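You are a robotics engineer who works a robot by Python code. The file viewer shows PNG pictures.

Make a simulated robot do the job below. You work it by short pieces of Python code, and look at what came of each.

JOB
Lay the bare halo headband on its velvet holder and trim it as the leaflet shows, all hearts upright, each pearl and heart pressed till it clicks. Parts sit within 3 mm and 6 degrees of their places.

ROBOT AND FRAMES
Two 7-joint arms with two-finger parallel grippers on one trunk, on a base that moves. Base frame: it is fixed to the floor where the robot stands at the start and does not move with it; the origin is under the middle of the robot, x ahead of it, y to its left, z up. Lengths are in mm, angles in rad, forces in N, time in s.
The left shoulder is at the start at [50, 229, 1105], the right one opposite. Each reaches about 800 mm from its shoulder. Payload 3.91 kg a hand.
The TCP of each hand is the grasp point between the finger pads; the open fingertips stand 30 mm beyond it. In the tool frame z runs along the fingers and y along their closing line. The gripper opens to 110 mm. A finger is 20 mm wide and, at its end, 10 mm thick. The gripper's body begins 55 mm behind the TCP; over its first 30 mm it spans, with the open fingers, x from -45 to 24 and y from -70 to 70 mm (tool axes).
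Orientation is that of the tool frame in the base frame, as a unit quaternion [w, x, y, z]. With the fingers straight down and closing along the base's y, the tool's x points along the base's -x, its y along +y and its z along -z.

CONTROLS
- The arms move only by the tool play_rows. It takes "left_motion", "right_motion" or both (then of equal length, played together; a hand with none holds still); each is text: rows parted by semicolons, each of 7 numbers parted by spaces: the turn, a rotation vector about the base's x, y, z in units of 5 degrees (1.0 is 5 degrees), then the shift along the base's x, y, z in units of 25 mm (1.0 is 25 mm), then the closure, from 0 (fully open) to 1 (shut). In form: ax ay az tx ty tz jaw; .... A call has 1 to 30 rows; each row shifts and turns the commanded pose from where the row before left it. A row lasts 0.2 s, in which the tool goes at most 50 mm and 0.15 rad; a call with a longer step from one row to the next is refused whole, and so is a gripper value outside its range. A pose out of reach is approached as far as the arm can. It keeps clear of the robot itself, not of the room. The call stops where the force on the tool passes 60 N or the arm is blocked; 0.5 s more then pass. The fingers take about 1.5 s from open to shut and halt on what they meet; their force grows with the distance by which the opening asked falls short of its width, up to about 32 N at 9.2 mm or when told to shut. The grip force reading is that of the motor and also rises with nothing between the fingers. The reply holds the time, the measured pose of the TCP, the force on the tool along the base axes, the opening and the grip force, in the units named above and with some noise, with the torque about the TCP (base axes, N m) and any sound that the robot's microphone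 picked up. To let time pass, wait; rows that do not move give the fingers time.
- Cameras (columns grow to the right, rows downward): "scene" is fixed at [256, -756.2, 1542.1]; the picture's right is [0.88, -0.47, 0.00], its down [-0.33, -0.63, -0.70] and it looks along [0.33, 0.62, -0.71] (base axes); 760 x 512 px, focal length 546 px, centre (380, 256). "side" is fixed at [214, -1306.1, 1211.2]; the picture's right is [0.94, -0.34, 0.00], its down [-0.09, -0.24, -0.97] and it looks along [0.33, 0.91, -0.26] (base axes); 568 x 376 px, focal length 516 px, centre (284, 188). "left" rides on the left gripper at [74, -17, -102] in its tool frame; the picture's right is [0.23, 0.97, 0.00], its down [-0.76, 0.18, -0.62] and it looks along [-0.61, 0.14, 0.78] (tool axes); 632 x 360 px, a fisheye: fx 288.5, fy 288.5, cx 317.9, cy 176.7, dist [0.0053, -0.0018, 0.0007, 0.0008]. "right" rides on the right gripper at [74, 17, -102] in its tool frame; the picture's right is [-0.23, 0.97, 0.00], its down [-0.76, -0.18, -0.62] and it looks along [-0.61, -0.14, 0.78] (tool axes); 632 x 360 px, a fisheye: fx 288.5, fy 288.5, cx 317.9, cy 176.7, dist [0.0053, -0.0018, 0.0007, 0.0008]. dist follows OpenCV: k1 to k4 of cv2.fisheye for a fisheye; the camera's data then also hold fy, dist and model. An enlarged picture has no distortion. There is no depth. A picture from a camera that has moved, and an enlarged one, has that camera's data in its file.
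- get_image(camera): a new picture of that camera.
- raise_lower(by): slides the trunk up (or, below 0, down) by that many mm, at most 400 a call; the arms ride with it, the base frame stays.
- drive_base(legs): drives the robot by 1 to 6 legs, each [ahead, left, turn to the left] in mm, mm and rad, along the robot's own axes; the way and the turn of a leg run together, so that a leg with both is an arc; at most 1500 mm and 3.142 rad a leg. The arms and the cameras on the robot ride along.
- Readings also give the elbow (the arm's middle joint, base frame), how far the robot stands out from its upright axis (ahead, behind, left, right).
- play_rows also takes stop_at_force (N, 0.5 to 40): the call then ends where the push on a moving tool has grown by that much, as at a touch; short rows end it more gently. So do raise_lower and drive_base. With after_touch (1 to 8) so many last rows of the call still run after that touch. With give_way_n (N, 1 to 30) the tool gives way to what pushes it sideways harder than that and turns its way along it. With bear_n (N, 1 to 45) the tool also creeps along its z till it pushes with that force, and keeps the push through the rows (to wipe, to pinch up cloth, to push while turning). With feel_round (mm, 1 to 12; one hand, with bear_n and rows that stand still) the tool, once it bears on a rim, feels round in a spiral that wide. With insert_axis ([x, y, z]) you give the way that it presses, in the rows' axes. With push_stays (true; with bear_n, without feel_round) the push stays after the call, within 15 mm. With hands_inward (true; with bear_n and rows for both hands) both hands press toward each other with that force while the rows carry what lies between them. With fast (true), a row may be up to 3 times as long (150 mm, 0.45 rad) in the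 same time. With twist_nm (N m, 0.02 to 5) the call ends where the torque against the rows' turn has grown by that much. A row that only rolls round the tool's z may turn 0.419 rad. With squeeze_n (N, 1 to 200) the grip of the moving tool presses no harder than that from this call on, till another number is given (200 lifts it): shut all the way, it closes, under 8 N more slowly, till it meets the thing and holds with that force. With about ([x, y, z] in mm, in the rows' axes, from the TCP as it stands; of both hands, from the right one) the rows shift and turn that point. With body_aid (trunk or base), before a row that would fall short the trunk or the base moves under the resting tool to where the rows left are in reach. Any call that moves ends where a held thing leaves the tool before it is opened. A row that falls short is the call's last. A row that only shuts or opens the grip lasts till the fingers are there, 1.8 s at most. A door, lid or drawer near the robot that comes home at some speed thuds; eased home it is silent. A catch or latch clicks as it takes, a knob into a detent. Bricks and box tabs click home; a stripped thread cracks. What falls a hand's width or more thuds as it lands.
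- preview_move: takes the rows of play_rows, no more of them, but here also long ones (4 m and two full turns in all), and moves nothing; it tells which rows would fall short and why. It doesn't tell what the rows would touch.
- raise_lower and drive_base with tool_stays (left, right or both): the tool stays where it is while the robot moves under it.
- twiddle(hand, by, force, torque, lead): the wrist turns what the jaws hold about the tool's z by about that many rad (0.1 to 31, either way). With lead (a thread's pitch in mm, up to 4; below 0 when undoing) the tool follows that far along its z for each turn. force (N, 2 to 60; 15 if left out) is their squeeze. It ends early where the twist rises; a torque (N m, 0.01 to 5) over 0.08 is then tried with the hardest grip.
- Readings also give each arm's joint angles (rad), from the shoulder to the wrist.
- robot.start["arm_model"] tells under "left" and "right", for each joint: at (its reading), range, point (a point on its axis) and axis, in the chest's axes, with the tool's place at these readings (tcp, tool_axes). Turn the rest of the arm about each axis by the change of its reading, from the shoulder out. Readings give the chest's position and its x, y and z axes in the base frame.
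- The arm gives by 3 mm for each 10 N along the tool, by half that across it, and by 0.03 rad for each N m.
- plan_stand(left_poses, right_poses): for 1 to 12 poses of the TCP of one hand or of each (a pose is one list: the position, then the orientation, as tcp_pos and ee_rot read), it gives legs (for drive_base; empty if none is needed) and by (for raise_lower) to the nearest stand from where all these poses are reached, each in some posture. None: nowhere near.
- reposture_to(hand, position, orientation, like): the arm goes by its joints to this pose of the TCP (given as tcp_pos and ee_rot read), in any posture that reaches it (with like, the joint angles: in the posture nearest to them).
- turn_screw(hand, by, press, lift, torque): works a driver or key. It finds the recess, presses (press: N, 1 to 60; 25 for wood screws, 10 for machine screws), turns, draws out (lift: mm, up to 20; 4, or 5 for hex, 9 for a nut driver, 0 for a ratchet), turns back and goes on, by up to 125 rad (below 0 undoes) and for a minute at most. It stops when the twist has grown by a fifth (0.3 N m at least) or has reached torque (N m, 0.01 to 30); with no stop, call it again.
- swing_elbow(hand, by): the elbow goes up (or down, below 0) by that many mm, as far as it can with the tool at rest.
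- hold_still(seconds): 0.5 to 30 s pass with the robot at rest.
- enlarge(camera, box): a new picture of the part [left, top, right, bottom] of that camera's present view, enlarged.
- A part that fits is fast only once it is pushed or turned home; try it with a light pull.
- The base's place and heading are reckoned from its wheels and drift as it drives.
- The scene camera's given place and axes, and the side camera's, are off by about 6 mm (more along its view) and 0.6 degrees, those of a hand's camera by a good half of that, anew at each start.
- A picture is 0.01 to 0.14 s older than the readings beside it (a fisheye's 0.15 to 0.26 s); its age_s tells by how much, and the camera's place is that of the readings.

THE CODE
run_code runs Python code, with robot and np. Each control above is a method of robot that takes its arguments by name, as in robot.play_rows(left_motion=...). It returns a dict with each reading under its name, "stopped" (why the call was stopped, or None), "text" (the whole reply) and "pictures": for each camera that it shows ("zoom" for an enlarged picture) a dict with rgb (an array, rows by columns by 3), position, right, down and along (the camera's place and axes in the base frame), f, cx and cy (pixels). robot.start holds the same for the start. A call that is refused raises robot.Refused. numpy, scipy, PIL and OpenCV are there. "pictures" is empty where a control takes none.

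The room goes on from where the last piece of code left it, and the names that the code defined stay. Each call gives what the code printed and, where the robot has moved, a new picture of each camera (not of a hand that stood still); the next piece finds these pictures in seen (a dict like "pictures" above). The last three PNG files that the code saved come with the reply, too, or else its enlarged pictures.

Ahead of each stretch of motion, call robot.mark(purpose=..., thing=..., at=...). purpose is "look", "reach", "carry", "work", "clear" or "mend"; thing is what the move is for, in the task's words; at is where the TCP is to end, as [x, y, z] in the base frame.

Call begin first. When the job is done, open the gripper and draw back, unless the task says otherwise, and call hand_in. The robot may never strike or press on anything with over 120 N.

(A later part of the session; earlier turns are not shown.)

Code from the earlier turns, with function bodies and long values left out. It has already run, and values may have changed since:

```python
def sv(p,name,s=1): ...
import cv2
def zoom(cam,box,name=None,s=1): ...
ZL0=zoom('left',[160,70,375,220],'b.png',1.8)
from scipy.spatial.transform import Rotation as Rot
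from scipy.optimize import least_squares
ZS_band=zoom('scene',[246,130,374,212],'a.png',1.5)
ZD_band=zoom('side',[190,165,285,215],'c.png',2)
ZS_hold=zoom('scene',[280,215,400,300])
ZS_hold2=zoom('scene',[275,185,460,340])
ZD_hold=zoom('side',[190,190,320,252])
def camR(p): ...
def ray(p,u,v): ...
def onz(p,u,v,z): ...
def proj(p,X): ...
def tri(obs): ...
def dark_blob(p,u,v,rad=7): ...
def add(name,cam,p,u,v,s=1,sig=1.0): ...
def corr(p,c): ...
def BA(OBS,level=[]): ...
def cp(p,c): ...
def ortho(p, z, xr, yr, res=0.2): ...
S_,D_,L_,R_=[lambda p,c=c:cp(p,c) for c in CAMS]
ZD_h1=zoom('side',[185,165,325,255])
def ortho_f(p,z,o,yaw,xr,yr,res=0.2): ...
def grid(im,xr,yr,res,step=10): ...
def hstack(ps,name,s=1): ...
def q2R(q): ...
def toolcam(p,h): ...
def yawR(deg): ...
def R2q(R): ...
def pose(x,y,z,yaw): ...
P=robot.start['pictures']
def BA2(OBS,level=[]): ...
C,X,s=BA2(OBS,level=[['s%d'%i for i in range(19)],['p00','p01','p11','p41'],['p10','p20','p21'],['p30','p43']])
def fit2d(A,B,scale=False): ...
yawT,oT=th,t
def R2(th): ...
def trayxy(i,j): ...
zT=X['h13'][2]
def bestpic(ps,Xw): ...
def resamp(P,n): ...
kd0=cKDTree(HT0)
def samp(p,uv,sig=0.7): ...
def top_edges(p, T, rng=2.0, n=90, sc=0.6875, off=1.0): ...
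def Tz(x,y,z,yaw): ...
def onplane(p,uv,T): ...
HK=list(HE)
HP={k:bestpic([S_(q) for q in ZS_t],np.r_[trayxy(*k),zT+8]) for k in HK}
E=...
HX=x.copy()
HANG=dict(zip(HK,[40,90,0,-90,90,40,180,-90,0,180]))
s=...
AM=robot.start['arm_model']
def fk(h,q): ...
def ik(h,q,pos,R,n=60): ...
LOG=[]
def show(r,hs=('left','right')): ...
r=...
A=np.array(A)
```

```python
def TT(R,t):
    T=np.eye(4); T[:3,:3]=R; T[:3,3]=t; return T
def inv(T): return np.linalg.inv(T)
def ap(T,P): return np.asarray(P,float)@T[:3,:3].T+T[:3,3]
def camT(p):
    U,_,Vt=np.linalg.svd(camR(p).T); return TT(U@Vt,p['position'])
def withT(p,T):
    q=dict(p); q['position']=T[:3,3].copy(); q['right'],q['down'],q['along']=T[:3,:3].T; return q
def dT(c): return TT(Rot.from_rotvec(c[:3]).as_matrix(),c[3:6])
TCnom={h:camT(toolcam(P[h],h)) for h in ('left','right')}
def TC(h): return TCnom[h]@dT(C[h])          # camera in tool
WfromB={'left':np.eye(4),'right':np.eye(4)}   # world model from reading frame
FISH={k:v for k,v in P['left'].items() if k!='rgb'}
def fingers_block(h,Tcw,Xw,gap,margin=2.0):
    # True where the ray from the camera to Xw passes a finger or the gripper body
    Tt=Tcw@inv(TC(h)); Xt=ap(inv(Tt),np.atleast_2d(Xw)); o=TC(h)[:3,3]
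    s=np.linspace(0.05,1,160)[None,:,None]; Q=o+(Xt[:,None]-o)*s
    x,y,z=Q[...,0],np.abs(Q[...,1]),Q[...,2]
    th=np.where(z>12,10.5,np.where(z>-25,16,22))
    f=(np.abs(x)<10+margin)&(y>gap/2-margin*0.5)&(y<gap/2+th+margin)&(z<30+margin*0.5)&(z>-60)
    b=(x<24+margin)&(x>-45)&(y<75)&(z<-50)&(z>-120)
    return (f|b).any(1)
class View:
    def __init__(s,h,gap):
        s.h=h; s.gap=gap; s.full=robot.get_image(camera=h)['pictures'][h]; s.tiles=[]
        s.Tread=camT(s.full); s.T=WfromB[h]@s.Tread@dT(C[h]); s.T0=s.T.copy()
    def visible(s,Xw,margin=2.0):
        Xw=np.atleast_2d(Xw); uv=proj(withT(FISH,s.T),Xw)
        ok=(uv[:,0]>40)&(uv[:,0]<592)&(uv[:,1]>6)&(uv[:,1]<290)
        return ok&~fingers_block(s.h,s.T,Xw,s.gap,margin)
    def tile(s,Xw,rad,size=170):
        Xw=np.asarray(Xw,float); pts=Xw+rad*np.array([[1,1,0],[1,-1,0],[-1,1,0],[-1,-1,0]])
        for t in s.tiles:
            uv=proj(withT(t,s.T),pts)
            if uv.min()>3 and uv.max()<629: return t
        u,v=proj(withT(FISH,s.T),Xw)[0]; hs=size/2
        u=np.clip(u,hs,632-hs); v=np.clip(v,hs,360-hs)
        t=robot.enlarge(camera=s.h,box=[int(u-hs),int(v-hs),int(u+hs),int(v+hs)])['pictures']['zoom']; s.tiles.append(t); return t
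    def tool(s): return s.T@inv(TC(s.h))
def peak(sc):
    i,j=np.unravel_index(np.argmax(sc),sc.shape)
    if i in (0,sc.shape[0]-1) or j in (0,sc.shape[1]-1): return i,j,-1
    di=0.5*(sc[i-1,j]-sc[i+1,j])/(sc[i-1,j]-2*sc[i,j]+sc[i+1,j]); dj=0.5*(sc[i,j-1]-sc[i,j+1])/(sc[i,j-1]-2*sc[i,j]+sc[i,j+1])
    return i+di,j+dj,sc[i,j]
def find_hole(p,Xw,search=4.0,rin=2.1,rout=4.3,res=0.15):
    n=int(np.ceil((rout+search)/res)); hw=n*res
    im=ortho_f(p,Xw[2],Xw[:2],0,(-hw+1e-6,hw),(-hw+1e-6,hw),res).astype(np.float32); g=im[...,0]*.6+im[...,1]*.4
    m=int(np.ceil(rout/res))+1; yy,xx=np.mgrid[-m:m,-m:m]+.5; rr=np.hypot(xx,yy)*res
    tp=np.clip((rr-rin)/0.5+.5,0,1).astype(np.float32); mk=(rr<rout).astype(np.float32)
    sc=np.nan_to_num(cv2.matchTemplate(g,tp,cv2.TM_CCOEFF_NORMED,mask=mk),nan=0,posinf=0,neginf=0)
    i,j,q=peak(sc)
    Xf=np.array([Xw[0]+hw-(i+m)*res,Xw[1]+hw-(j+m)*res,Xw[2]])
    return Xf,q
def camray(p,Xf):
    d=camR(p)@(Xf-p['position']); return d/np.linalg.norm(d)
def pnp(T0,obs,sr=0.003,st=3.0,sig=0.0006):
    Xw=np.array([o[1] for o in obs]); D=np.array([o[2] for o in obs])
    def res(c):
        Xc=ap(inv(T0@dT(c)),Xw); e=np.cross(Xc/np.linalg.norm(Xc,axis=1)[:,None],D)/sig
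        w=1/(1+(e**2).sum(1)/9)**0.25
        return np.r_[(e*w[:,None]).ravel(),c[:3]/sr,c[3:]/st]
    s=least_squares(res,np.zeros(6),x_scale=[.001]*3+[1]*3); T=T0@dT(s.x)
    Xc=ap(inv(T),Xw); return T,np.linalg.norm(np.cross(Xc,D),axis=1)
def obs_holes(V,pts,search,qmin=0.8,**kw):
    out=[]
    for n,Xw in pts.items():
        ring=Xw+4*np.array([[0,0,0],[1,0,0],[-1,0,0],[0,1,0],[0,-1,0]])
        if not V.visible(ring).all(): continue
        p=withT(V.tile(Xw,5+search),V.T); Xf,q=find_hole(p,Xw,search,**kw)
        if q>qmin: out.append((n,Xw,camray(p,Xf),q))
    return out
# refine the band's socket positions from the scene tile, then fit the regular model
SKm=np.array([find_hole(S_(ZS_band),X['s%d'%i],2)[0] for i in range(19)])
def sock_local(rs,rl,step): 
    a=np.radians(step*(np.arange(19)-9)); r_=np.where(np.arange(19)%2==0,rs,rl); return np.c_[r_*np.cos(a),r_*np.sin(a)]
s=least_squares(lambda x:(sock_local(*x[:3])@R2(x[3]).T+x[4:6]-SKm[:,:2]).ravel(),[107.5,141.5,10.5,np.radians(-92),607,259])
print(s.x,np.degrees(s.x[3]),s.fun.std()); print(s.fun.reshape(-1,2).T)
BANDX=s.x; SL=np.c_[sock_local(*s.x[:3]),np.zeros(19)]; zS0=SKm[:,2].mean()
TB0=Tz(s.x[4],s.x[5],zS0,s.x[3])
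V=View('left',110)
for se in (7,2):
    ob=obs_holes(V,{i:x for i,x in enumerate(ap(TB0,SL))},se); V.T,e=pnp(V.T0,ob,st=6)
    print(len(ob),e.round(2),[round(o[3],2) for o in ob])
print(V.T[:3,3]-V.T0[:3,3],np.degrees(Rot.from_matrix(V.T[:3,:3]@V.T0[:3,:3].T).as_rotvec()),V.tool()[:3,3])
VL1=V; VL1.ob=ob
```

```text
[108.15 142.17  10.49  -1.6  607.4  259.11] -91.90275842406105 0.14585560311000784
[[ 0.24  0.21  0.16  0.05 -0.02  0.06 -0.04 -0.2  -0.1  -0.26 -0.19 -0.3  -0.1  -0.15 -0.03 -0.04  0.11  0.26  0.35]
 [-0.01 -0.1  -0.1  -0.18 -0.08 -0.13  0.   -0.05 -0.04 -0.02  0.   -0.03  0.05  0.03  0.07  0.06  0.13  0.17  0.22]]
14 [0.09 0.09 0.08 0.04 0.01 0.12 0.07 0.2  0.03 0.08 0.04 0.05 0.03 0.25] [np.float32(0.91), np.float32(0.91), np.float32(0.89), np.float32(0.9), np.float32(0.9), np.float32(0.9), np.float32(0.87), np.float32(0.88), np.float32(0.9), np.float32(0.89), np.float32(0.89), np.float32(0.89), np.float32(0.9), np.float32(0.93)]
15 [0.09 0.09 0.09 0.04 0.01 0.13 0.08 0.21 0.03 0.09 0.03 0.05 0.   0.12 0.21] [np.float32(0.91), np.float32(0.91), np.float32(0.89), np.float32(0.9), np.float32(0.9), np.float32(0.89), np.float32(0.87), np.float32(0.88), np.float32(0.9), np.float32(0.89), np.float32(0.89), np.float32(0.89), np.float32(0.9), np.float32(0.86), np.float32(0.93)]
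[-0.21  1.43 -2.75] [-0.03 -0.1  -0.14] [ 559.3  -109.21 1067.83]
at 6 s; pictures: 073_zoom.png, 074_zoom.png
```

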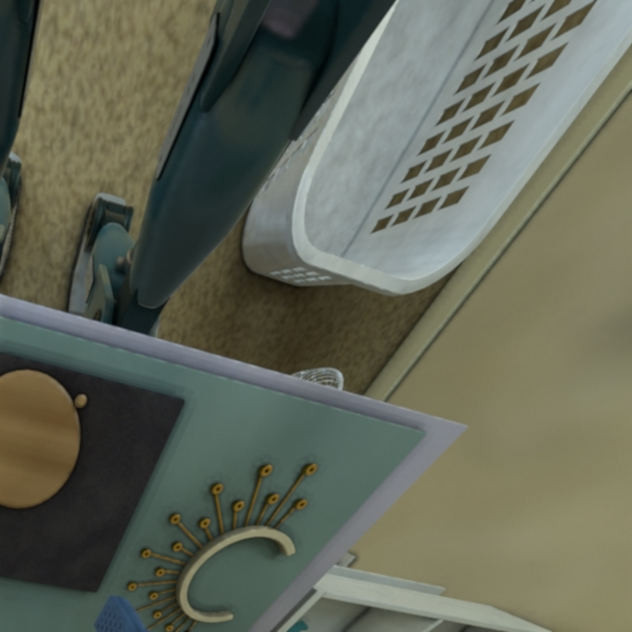

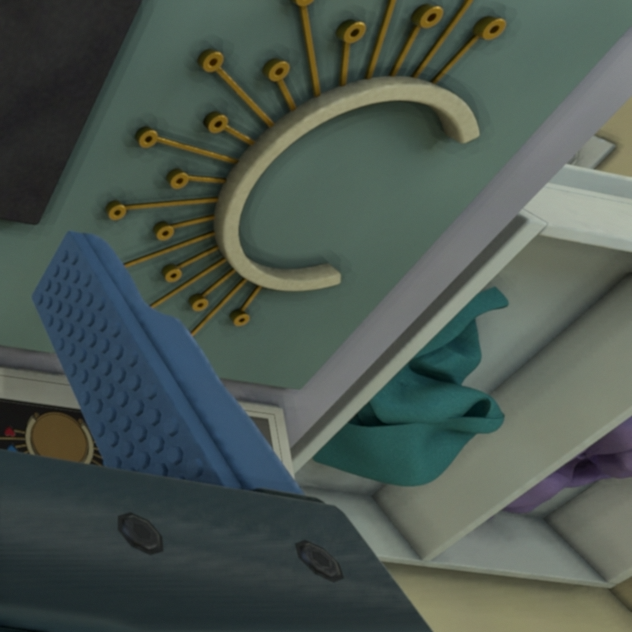

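```python
SL=np.c_[sock_local(108.0,142.0,10.5),np.zeros(19)]
def circ(c,r,z,a0=0,a1=360,n=90):
    a=np.radians(np.linspace(a0,a1,n)); return np.c_[c[0]+r*np.cos(a),c[1]+r*np.sin(a),np.full(n,z)]
def overlay(p,curves,s=2,crop=None):
    im=cv2.resize(p['rgb'].astype(np.uint8),None,fx=s,fy=s,interpolation=cv2.INTER_CUBIC)
    for Xw,col in curves:
        for u,v in proj(p,Xw)*s-0.5: cv2.circle(im,(int(round(u)),int(round(v))),1,col,-1)
    if crop: im=im[crop[1]:crop[3],crop[0]:crop[2]]
    return im
def wood_edge(p,c,r,z,a0,a1,n=60,rng=5):
    # outer silhouette of the wooden disc, as pixels
    out=[]; ds=np.arange(-rng,rng,0.05)
    for a in np.radians(np.linspace(a0,a1,n)):
        uv=proj(p,np.c_[c[0]+(r+ds)*np.cos(a),c[1]+(r+ds)*np.sin(a),np.full(len(ds),z)])
        if uv.min()<2 or uv[:,0].max()>p['rgb'].shape[1]-2 or uv[:,1].max()>p['rgb'].shape[0]-2: continue
        col=samp(p,uv); w=(col[:,0]-col[:,2])
        k=np.where(w>0.5*np.percentile(w,70)*0.8)[0]
        if len(k) and 5<k[-1]<len(ds)-5 and w.max()>25: out.append(uv[k[-1]])
    return np.array(out)
pegR=tri([(S_(ZS_hold2),366/1.5,491/1.5),(D_(ZD_h1),300.5/2,477/2),(L_(ZL0),426/1.8,391/1.8)])[0]
pegL=tri([(S_(ZS_hold2),252/1.5,329/1.5),(D_(ZD_h1),214/2,384/2),(L_(ZL0),749/1.8,446/1.8)])[0]
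print(pegR,pegL)
cH=(pegR+pegL)[:2]/2+49.3*np.array([np.cos(yawT),np.sin(yawT)]); print(cH)
pS,pD=S_(ZS_hold),D_(ZD_hold)
cv=[(circ(cH,62.7,781.2),(255,0,0)),(circ(cH,62.7,784.2),(0,255,0)),(circ(cH,59.7,787.2),(0,100,255))]
sv({'rgb':overlay(pD,cv,4,(300,480,1300,900))},'a.png'); sv({'rgb':overlay(pS,cv,3,(400,370,1750,1400))},'b.png')
cB=TB0[:2,3]; yb=np.degrees(BANDX[3])
cv=[(circ(cB,74,764.2,yb-129,yb+129),(255,0,0)),(circ(cB,74,779.2,yb-129,yb+129),(0,255,0)),(circ(cB,64,779.2,yb-129,yb+129),(0,100,255))]
sv({'rgb':overlay(D_(ZD_band),cv,4,(400,420,1700,1050))},'c.png')
```

```text
[ 475.54 -140.69  792.87] [470.55 -43.12 792.87]
[522.28 -89.51]
at 6 s; pictures: a.png, b.png, c.png
```

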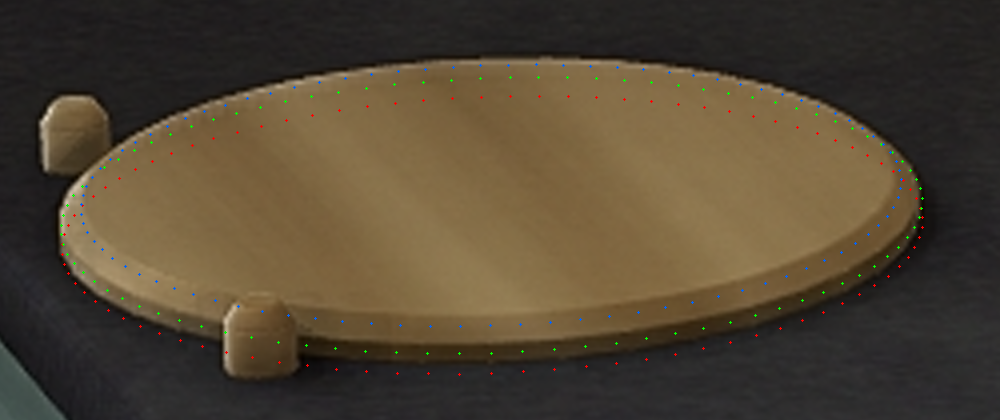

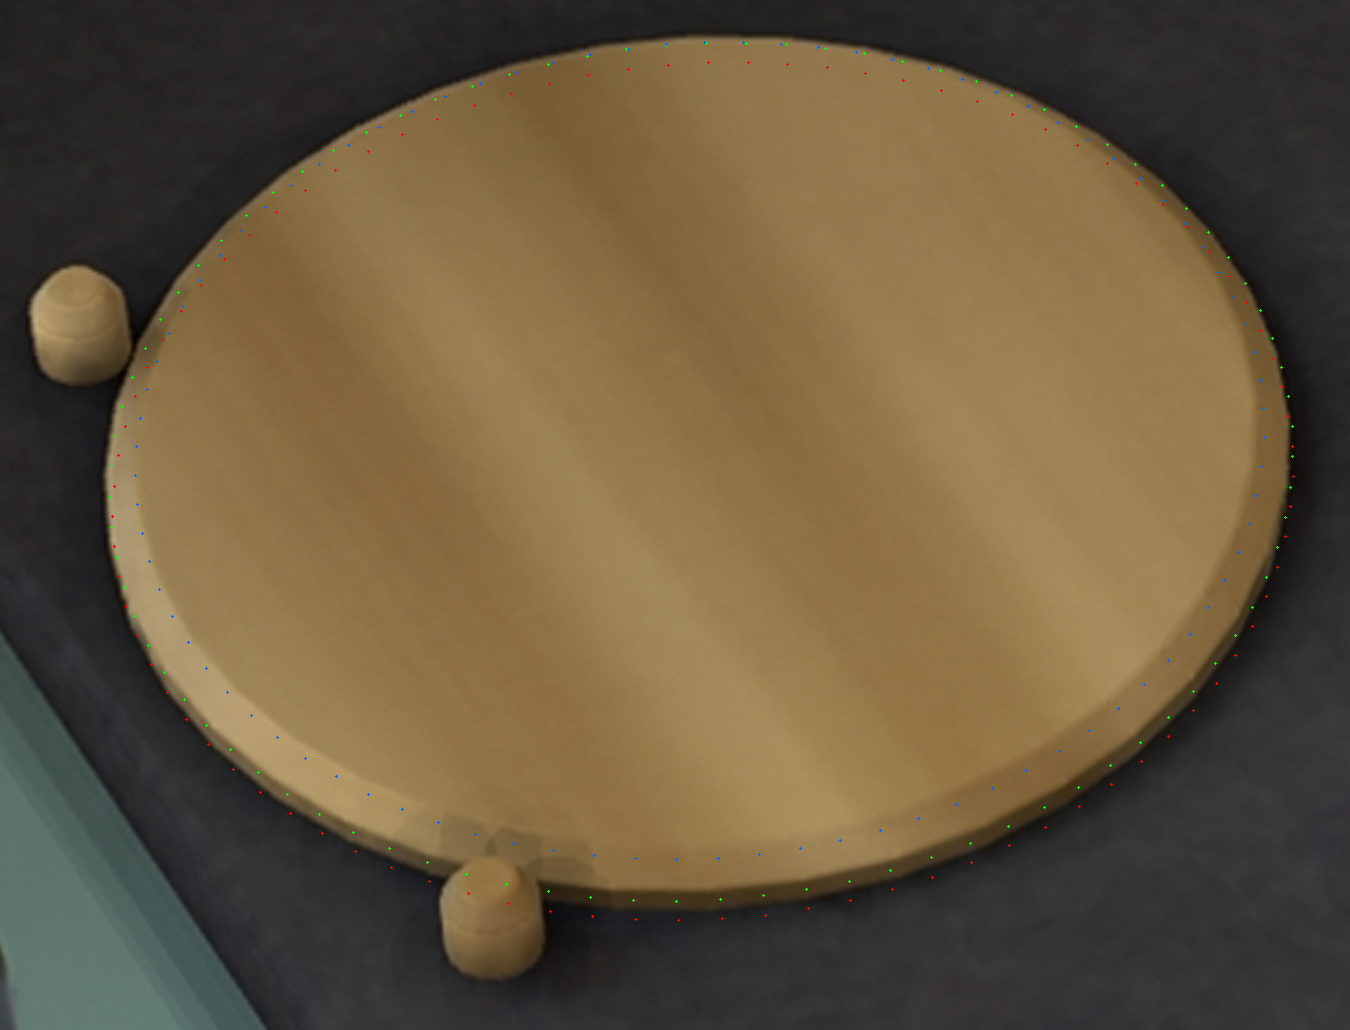

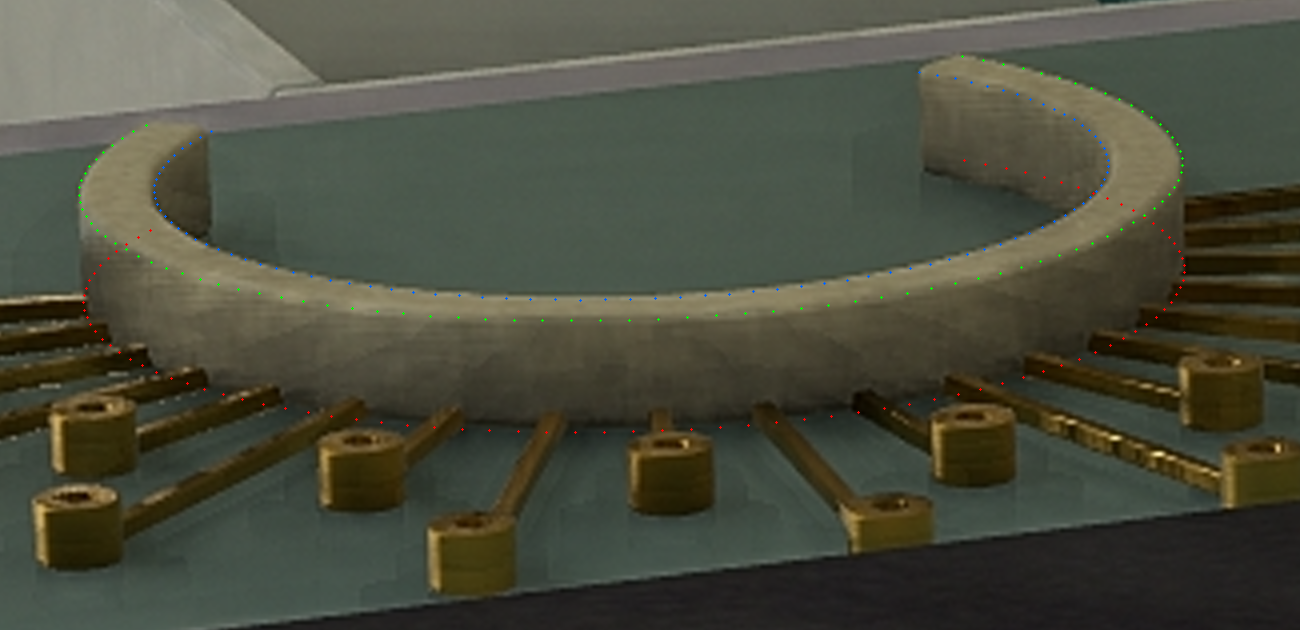

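```python
from scipy.interpolate import PchipInterpolator, CubicSpline
def jaw(gap): return float(np.clip(1-gap/110,0,1))
def fmt(rows): return '; '.join(' '.join('%.4f'%v for v in r) for r in rows)
def bez(pts,u):
    pts=[np.array(p,float) for p in pts]; u=np.asarray(u)[:,None]; Q=[np.tile(p,(len(u),1)) for p in pts]
    while len(Q)>1: Q=[a*(1-u)+b*u for a,b in zip(Q[:-1],Q[1:])]
    return Q[0]
def ease(n,ramp=2):
    v=np.minimum(np.minimum(np.arange(1,n+1),np.arange(n,0,-1))/(ramp+1.0),1.0); return np.r_[0,np.cumsum(v)/v.sum()]
def path_rows(pts,rotvec=(0,0,0),j0=0,j1=None,vmax=36,wmax=0.135,nmin=2,rwin=(0,1),jwin=(0,0.7),ramp=2):
    # Bezier path (control points relative to the start), with the turn and the jaw spread over parts of it
    uu=np.linspace(0,1,400); Pp=bez([np.zeros(3)]+list(pts),uu); s=np.r_[0,np.cumsum(np.linalg.norm(np.diff(Pp,axis=0),axis=1))]
    rotvec=np.array(rotvec,float); j1=j0 if j1 is None else j1
    for n in range(nmin,31):
        e=ease(n,ramp); Q=np.stack([np.interp(e*s[-1],s,Pp[:,k]) for k in range(3)],1) if s[-1]>1e-9 else np.zeros((n+1,3))
        f=np.clip((e-rwin[0])/(rwin[1]-rwin[0]),0,1)
        d=np.diff(Q,axis=0); w=np.diff(f)[:,None]*rotvec
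        if np.linalg.norm(d,axis=1).max()<=vmax and np.linalg.norm(w,axis=1).max()<=wmax: break
    jj=j0+(j1-j0)*np.clip((e[1:]-jwin[0])/(jwin[1]-jwin[0]),0,1)
    return np.c_[w/np.radians(5),d/25,jj]
def play(h,rows,**kw):
    r=robot.play_rows(**{h+'_motion':fmt(rows)},**kw); show(r,(h,)); LAST[h]=r
    extra=[l for l in r['text'].split('\n') if not any(l.startswith(k) for k in ('time_s','left_','right_','trunk','robot x','stands','chest'))]
    if extra: print('  >>',extra)
    return r
LAST={}
def rot_to(Rnow,yaw): return Rot.from_matrix(yawR(yaw)@Rnow.T).as_rotvec()
gB=np.r_[cB+68.5*np.array([np.cos(BANDX[3]),np.sin(BANDX[3])]),802.1]
now=VL1.tool()[:3,3]; tgt=gB+[0,0,35]; d=tgt-now; print(gB,d)
rows=path_rows([[d[0]*0.7,d[1]*0.8,d[2]*0.3],d],rotvec=[0,0,np.radians(-1.9)],j0=0,j1=jaw(32))
print(len(rows)); print(robot.preview_move(left_motion=fmt(rows))['text'])
full=np.vstack([rows,[0,0,0,0,0,-1.4,jaw(32)],[0,0,0,0,0,2.4,jaw(32)],[0,0,94.7/5,-14/25,-276/25,0,1],[0,0,0,0,0,-1.6,1]])
print(robot.preview_move(left_motion=fmt(full))['text'])
```

```text
[605.12 190.64 802.1 ] [  45.82  299.85 -230.73]
13
every row is in reach
every row is in reach
at 6 s; pictures: scene, side
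```

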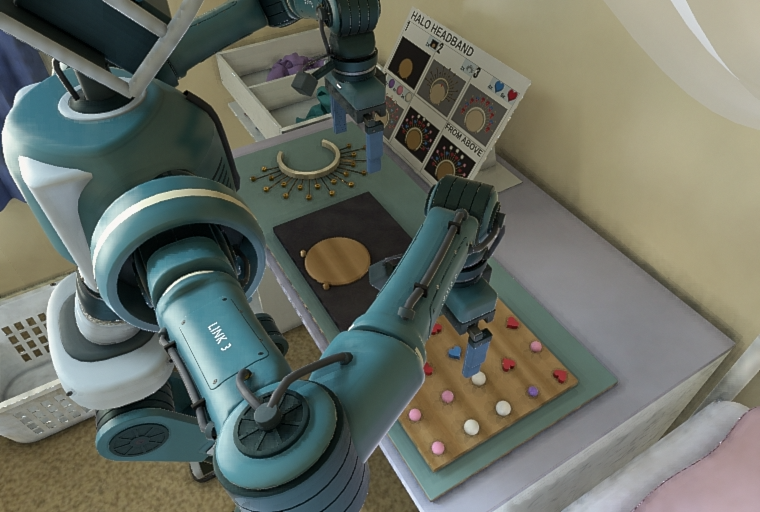

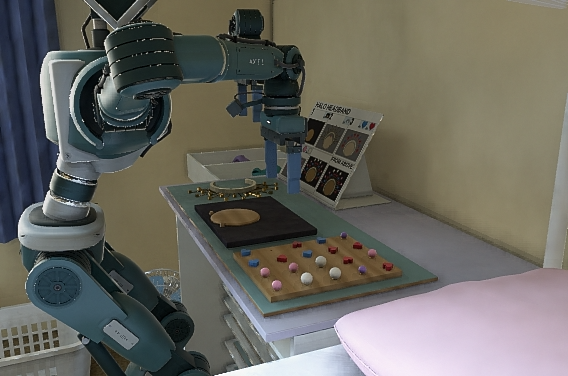

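```python
robot.mark(purpose='reach',thing='halo headband',at=gB.round(1).tolist())
r=play('left',rows); print(r['chest position'],r['chest axes'])
def loc_sock(h,gap,pts,first=6,st=4,verbose=True):
    V=View(h,gap)
    for se in (first,1.5):
        ob=obs_holes(V,pts,se); V.T,e=pnp(V.T0,ob,st=st)
    V.ob=ob; V.e=e; Tt=V.tool()
    if verbose: print('n',len(ob),[o[0] for o in ob],'err',e.round(2),'\n cam shift',V.T[:3,3]-V.T0[:3,3],'rot',np.degrees(Rot.from_matrix(V.T[:3,:3]@V.T0[:3,:3].T).as_rotvec()),'tool',Tt[:3,3],'ori',np.degrees(Rot.from_matrix(Tt[:3,:3]@yawR(0).T).as_rotvec()))
    return V
VL2=loc_sock('left',32,dict(enumerate(ap(TB0,SL))))
print('target',tgt)
z=zoom('left',[215,40,425,250],'a.png',1.5)
```

```text
t 9.1 stopped None
  left [602.4, 188.9, 839.1] [0.001, 0.015, 1.0, 0.0] F [0.2, 0.6, -0.3] T [0.02, -0.05, 0.0] gap 31.7 grip 0.1 q [1.374, 1.096, -1.599, 2.028, -1.744, 1.428, -2.229]
  >> ["left joints allow a turn about the tool's z of: [0.698, -5.236]"]
[206.5, -78.3, 1107.2] [[1.0, 0.0003, 0.0], [-0.0003, 1.0, 0.0001], [0.0, -0.0001, 1.0]]
n 3 [8, 9, 11] err [0.04 0.02 0.06] 
 cam shift [ 0.94  2.9  -2.82] rot [ 0.03 -0.   -0.15] tool [605.22 191.3  837.75] ori [-0.02 -0.13 -1.98]
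target [605.12 190.64 837.1 ]
at 9 s; pictures: scene, left, side, a.png
```

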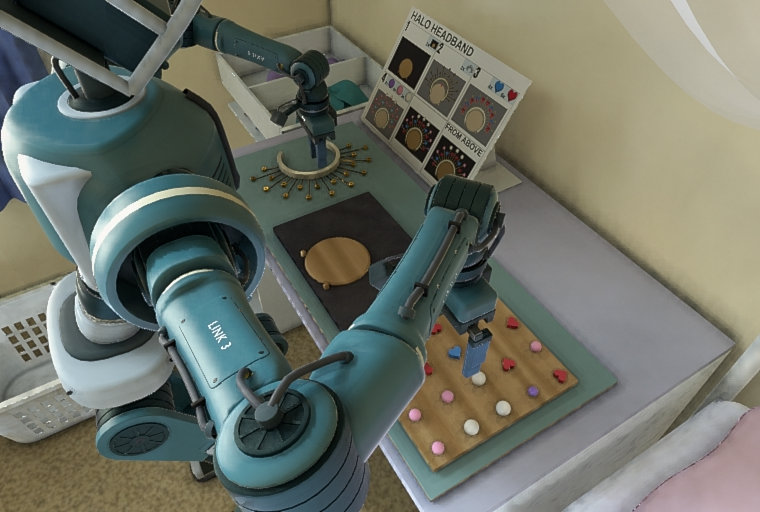

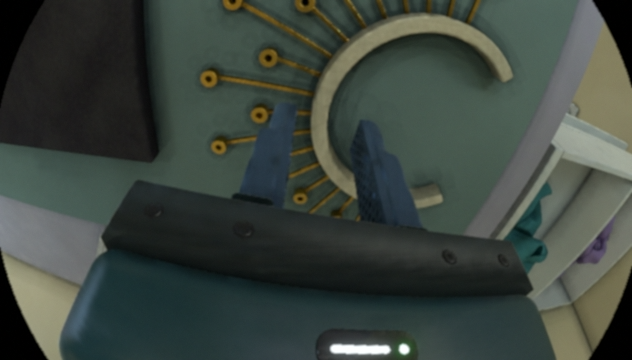

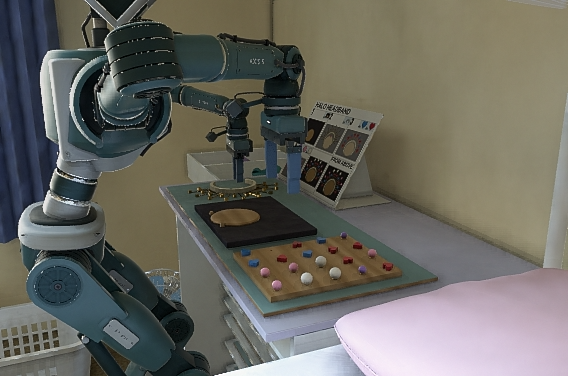

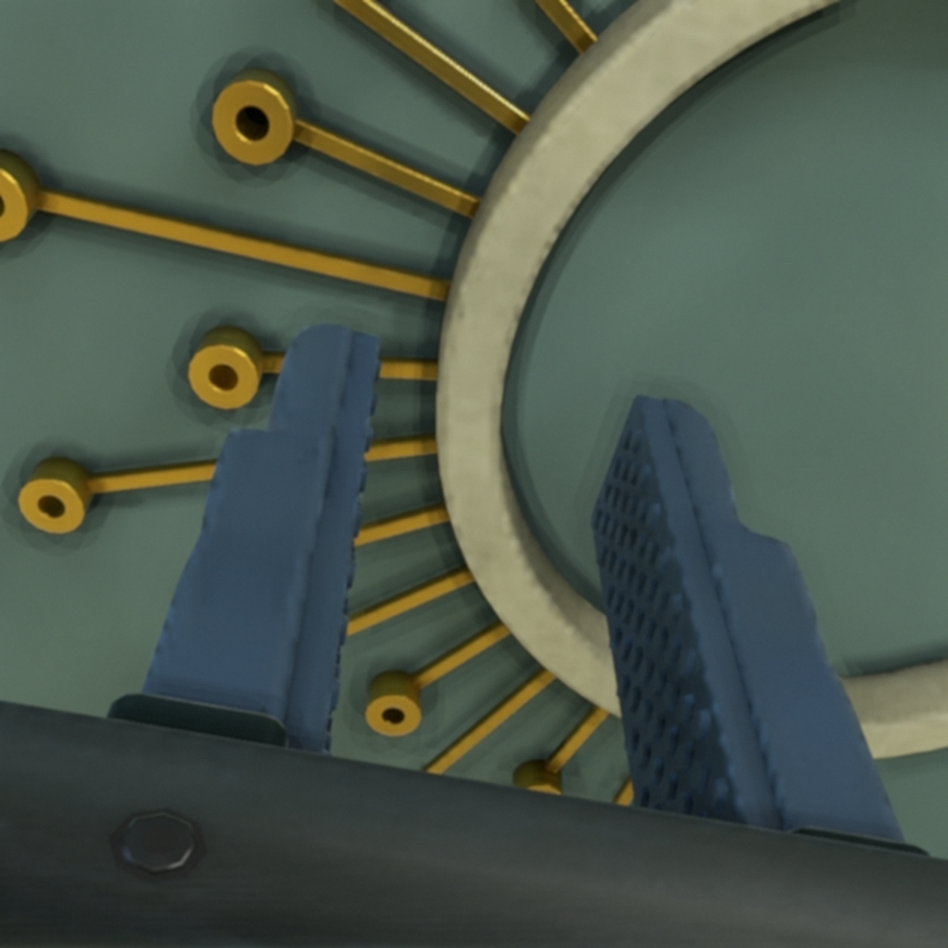

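```python
def fingers_block(h,Tcw,Xw,gap,margin=1.0):
    Tt=Tcw@inv(TC(h)); Xt=ap(inv(Tt),np.atleast_2d(Xw)); o=TC(h)[:3,3]
    s=np.linspace(0.05,1,240)[None,:,None]; Q=o+(Xt[:,None]-o)*s
    x,y,z=Q[...,0],np.abs(Q[...,1]),Q[...,2]
    th=np.where(z>9,10,14)
    f=(np.abs(x)<9.6+margin)&(y>gap/2-margin*0.5)&(y<gap/2+th+margin)&(z<30+margin*0.5)&(z>-60)
    b=(x<19+margin)&(x>-45)&(y<68)&(z<-54)&(z>-120)
    return (f|b).any(1)
def maskimg(V,z):
    vv,uu=np.mgrid[0:360:3,0:632:3]; p=withT(FISH,V.T)
    D=np.array([ray(p,u+.5,v+.5) for u,v in zip(uu.ravel(),vv.ravel())]); Xw=p['position']+D*250
    b=fingers_block(V.h,V.T,Xw,V.gap,0.0); im=cv2.resize(V.full['rgb'].astype(np.uint8),None,fx=2,fy=2)
    for u,v in zip(uu.ravel()[b],vv.ravel()[b]): im[2*v:2*v+2,2*u:2*u+2]=(255,0,0)
    return im
sv({'rgb':maskimg(VL2,772)},'a.png')
d=gB-VL2.tool()[:3,3]; print(d)
rows=path_rows([[d[0],d[1],d[2]*0.4],d],j0=jaw(32),j1=jaw(24),vmax=12,ramp=1)
rows=np.vstack([rows,[0,0,0,0,0,0,1]])
r=play('left',rows)
VL3=loc_sock('left',r['left_finger_gap'],dict(enumerate(ap(TB0,SL))))
z=zoom('side',[190,150,285,212],'b.png',2)
```

```text
[ -0.1   -0.65 -35.65]
t 11.0 stopped None
  left [602.7, 189.6, 805.0] [0.002, 0.015, 1.0, 0.0] F [-0.2, -0.4, 0.7] T [-0.02, 0.0, 0.03] gap 10.1 grip 32.0 q [1.304, 1.073, -1.63, 1.988, -1.812, 1.356, -2.229]
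  >> ["left joints allow a turn about the tool's z of: [0.698, -5.236]"]
n 4 [8, 9, 10, 11] err [0.16 0.04 0.07 0.14] 
 cam shift [ 2.08  1.49 -2.6 ] rot [-0.03  0.02  0.59] tool [605.97 190.42 801.79] ori [-0.12 -0.18 -1.09]
at 11 s; pictures: scene, left, side, a.png, b.png
```

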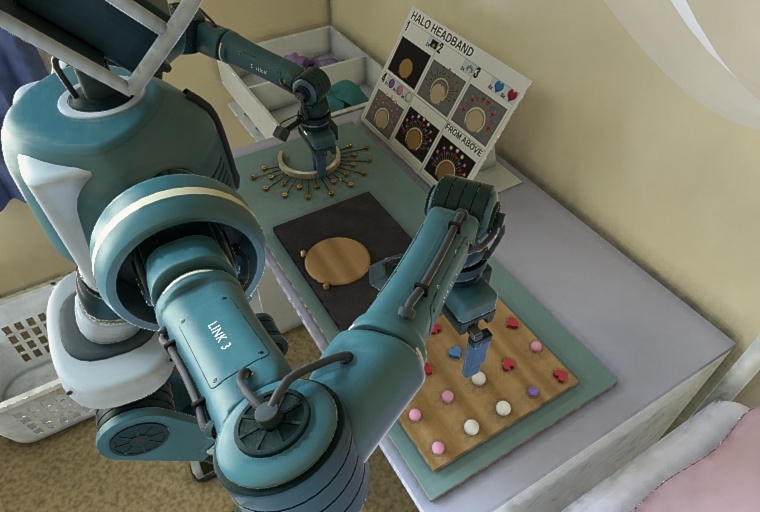

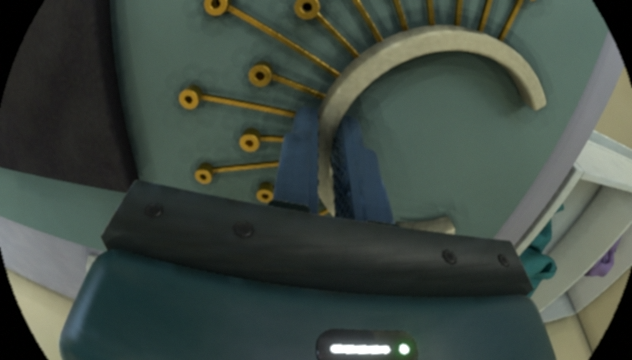

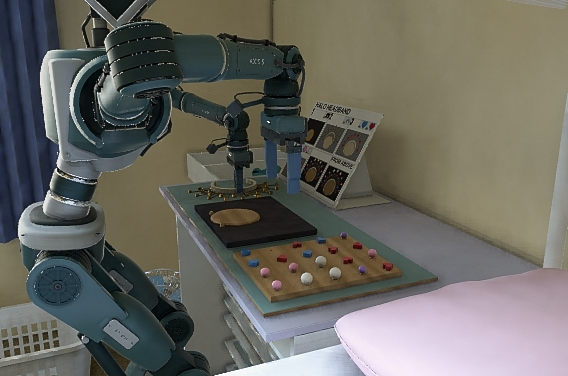

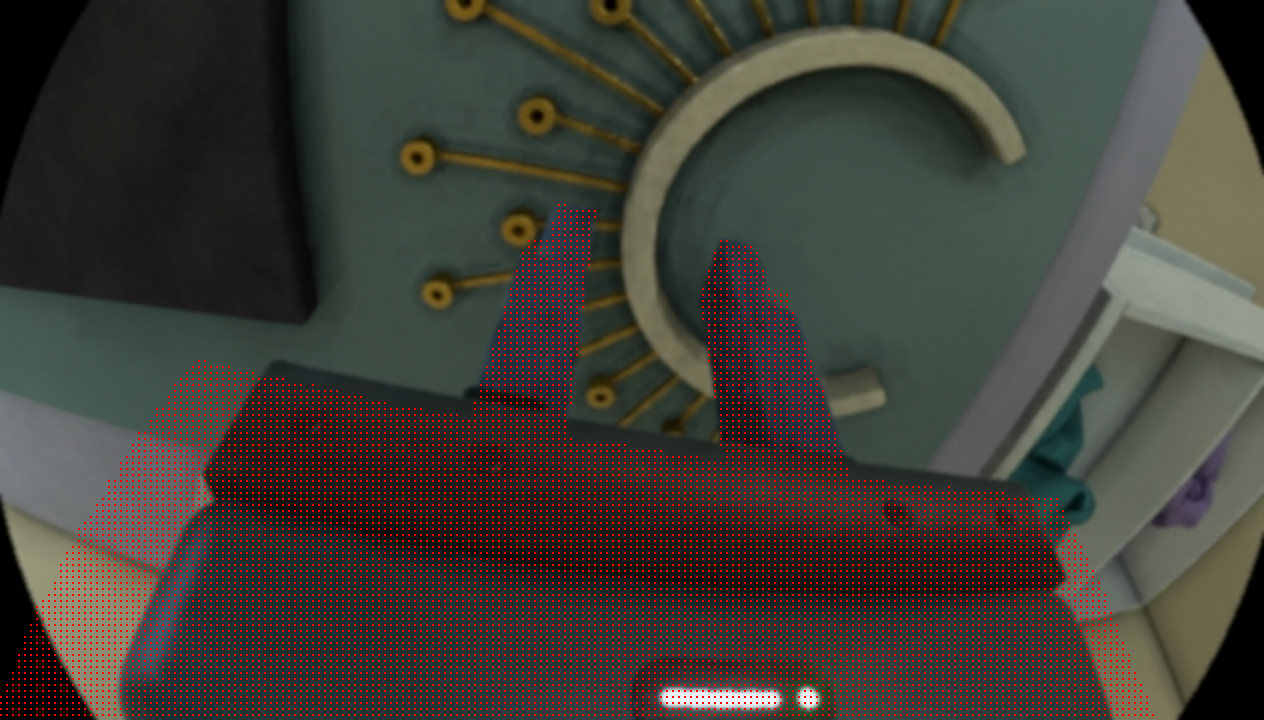

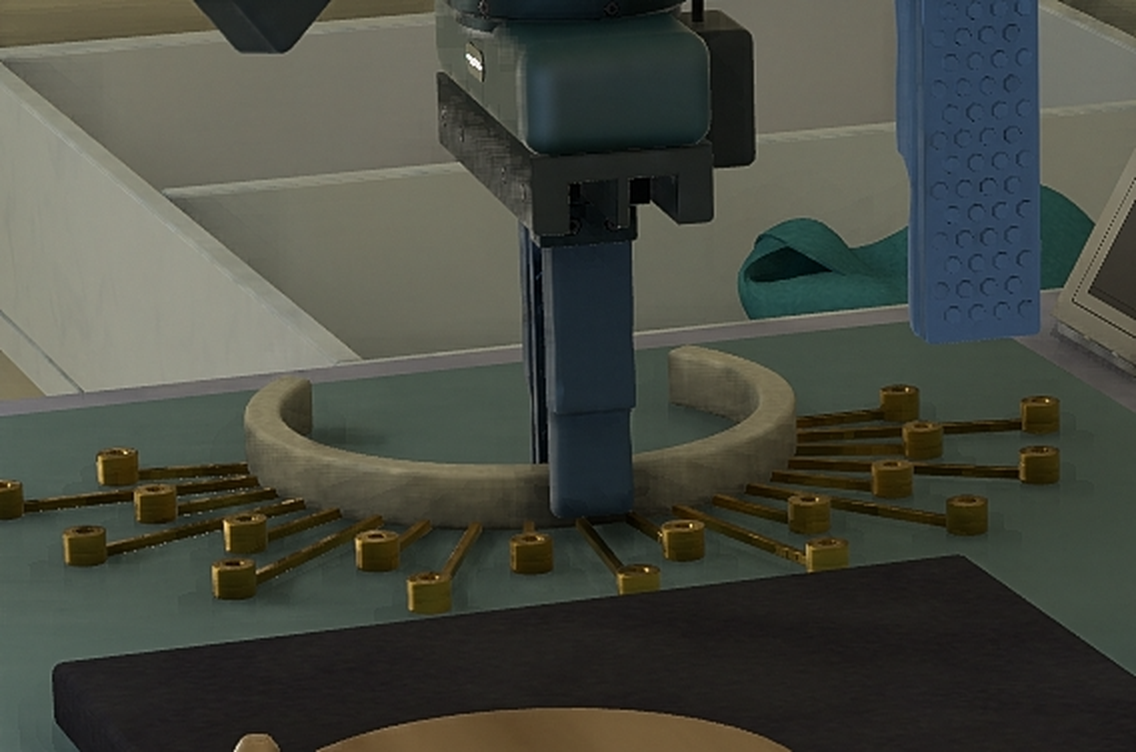

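```python
def scene_tiles(cam,Xw,pad=12):
    p=cp(P[cam],cam); uv=proj(p,Xw); lo=uv.min(0)-pad; hi=uv.max(0)+pad
    return cp(robot.enlarge(camera=cam,box=[int(lo[0]),int(lo[1]),int(hi[0]),int(hi[1])])['pictures']['zoom'],cam)
def band_fit(Tb,extra=[],searches=(5,2),free=(0,1,2,3,4,5),idx=range(19),verbose=True,sprior=(0.02,0.02,0.05,5,5,3)):
    p=scene_tiles('scene',ap(Tb,SL),8); T0=Tb.copy(); free=list(free)
    for se in searches:
        ob=[]
        for i in idx:
            Xf,q=find_hole(p,ap(Tb,SL[i]),se,res=0.2)
            if q>0.72: ob.append((i,p['position'],(Xf-p['position'])/np.linalg.norm(Xf-p['position'])))
        ob2=ob+extra
        def mk(x):
            c=np.zeros(6); c[free]=x; return T0@dT(c)
        def res(x):
            T=mk(x); return np.r_[np.concatenate([np.cross(ap(T,SL[i])-o,d) for i,o,d in ob2])/0.15,x/np.array(sprior)[free]]
        s=least_squares(res,np.zeros(len(free)),loss='soft_l1',x_scale=np.array([.01]*3+[1]*3)[free]); Tb=mk(s.x)
    e=np.linalg.norm(s.fun[:3*len(ob2)].reshape(-1,3),axis=1)*0.15
    if verbose: print('band',[o[0] for o in ob2],e.round(2),'\n  centre',Tb[:3,3],'ypr',Rot.from_matrix(Tb[:3,:3]).as_euler('ZYX',degrees=True))
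    return Tb,p
TB1,p=band_fit(TB0,free=(2,3,4))
TB1b,p=band_fit(TB0)
VL3=loc_sock('left',10.1,dict(enumerate(ap(TB1,SL))))
BinT=inv(VL3.tool())@TB1; print(BinT)
```

```text
band [0, 1, 2, 3, 4, 5, 6, 7, 8, 9, 10, 11, 12, 13, 14, 15, 16, 17, 18] [0.34 0.36 0.28 0.24 0.1  0.09 0.04 0.1  0.08 0.18 0.17 0.29 0.2  0.28 0.13 0.13 0.08 0.13 0.19] 
  centre [608.88 259.49 772.04] ypr [-93.12   0.     0.  ]
band [0, 1, 2, 3, 4, 5, 6, 7, 8, 9, 10, 11, 12, 13, 14, 15, 16, 17, 18] [0.02 0.02 0.02 0.02 0.06 0.01 0.02 0.01 0.16 0.04 0.04 0.04 0.06 0.06 0.02 0.02 0.01 0.01 0.06] 
  centre [608.01 257.48 773.52] ypr [-93.    -0.13  -0.13]
n 4 [8, 9, 10, 11] err [0.05 0.07 0.03 0.09] 
 cam shift [ 1.4   2.75 -2.61] rot [ 0.07 -0.03 -0.31] tool [605.66 190.75 801.87] ori [-0.03 -0.22 -1.98]
[[ 0.02 -1.   -0.   -0.73]
 [-1.   -0.02 -0.   68.82]
 [ 0.    0.   -1.   29.81]
 [ 0.    0.    0.    1.  ]]
at 11 s; pictures: 090_zoom.png, 092_zoom.png, 093_zoom.png
```

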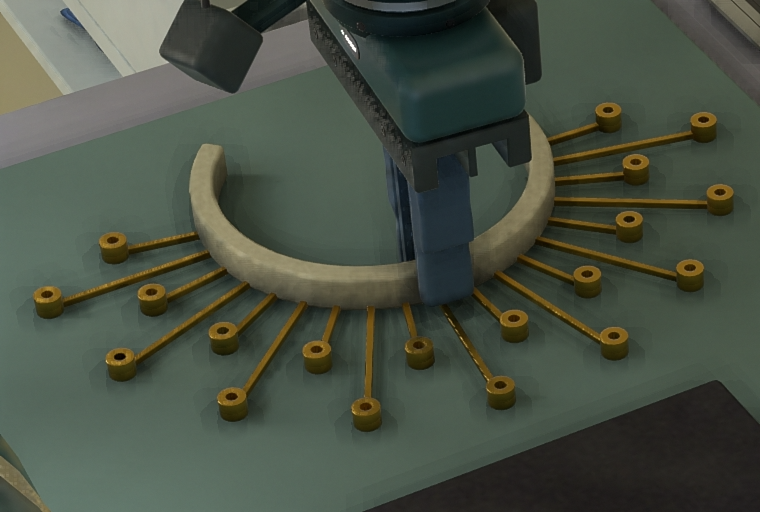

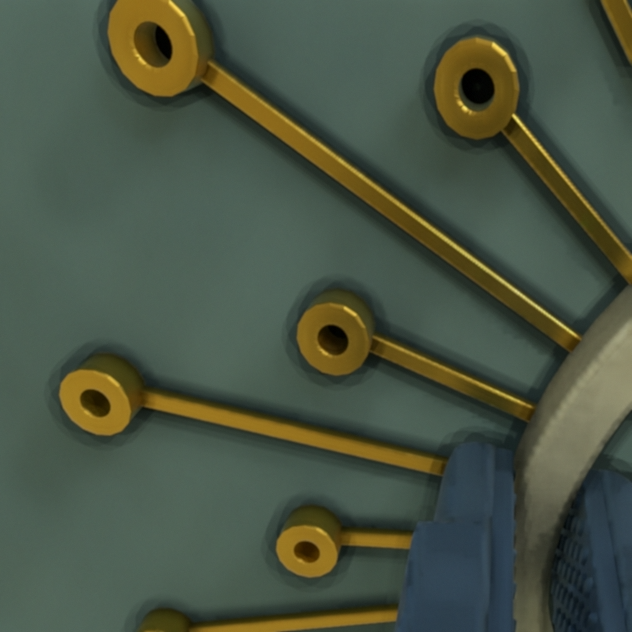

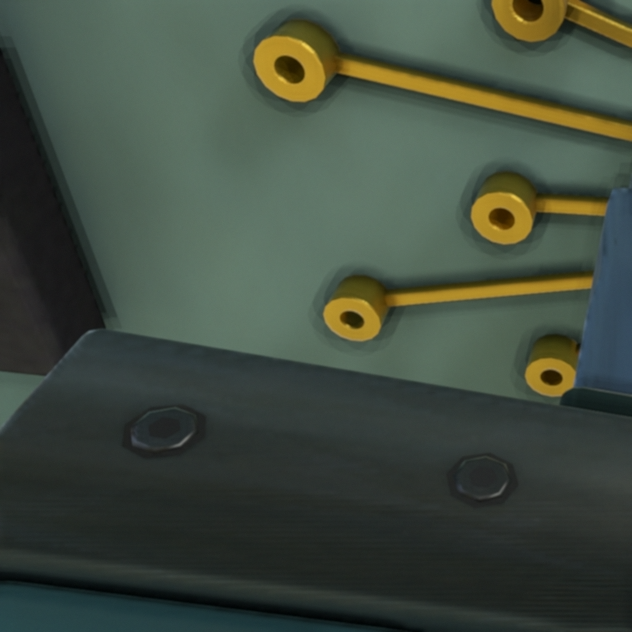

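```python
yawH=np.radians(2.82); cH=np.array([522.0,-89.5])
TBt=Tz(cH[0],cH[1],790.3,yawH); Tt=TBt@inv(BinT); Tn=VL3.tool()
d=Tt[:3,3]+[0,0,18]-Tn[:3,3]; rv=Rot.from_matrix(Tt[:3,:3]@Tn[:3,:3].T).as_rotvec(); print(Tt[:3,3],d,np.degrees(rv))
rows=path_rows([[0,0,75],[d[0],d[1],80],d],rotvec=[0,0,rv[2]],j0=1,vmax=30,wmax=0.125,rwin=(0.1,0.95))
print(len(rows),robot.preview_move(left_motion=fmt(rows))['text'])
robot.mark(purpose='carry',thing='halo headband onto the velvet holder',at=Tt[:3,3].round(1).tolist())
r=play('left',rows)
TB2,p=band_fit(Tz(cH[0],cH[1],790.3+18,yawH),searches=(7,2))
sv(p,'a.png',1.5); z=zoom('side',[185,170,325,255],'b.png',2); z=zoom('left',[330,0,600,250],'c.png',1.5)
```

```text
[590.7  -85.59 820.13] [ -14.96 -276.35   36.26] [ 0.   -0.   95.94]
18 every row is in reach
t 15.0 stopped None
  left [589.3, -87.0, 839.9] [0.002, 0.731, -0.682, 0.0] F [0.3, -0.5, 0.3] T [0.01, -0.01, 0.0] gap 10.0 grip 31.8 q [1.333, 0.26, -1.562, 1.777, -1.805, 1.564, 0.014]
  >> ["left joints allow a turn about the tool's z of: [2.967, -3.142]"]
band [0, 6, 8, 9, 11, 16, 17, 18] [0.05 0.05 0.04 0.01 0.06 0.01 0.04 0.04] 
  centre [522.46 -92.08 810.02] ypr [ 2.7   0.29 -0.39]
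at 15 s; pictures: scene, left, side, a.png, b.png, c.png
```

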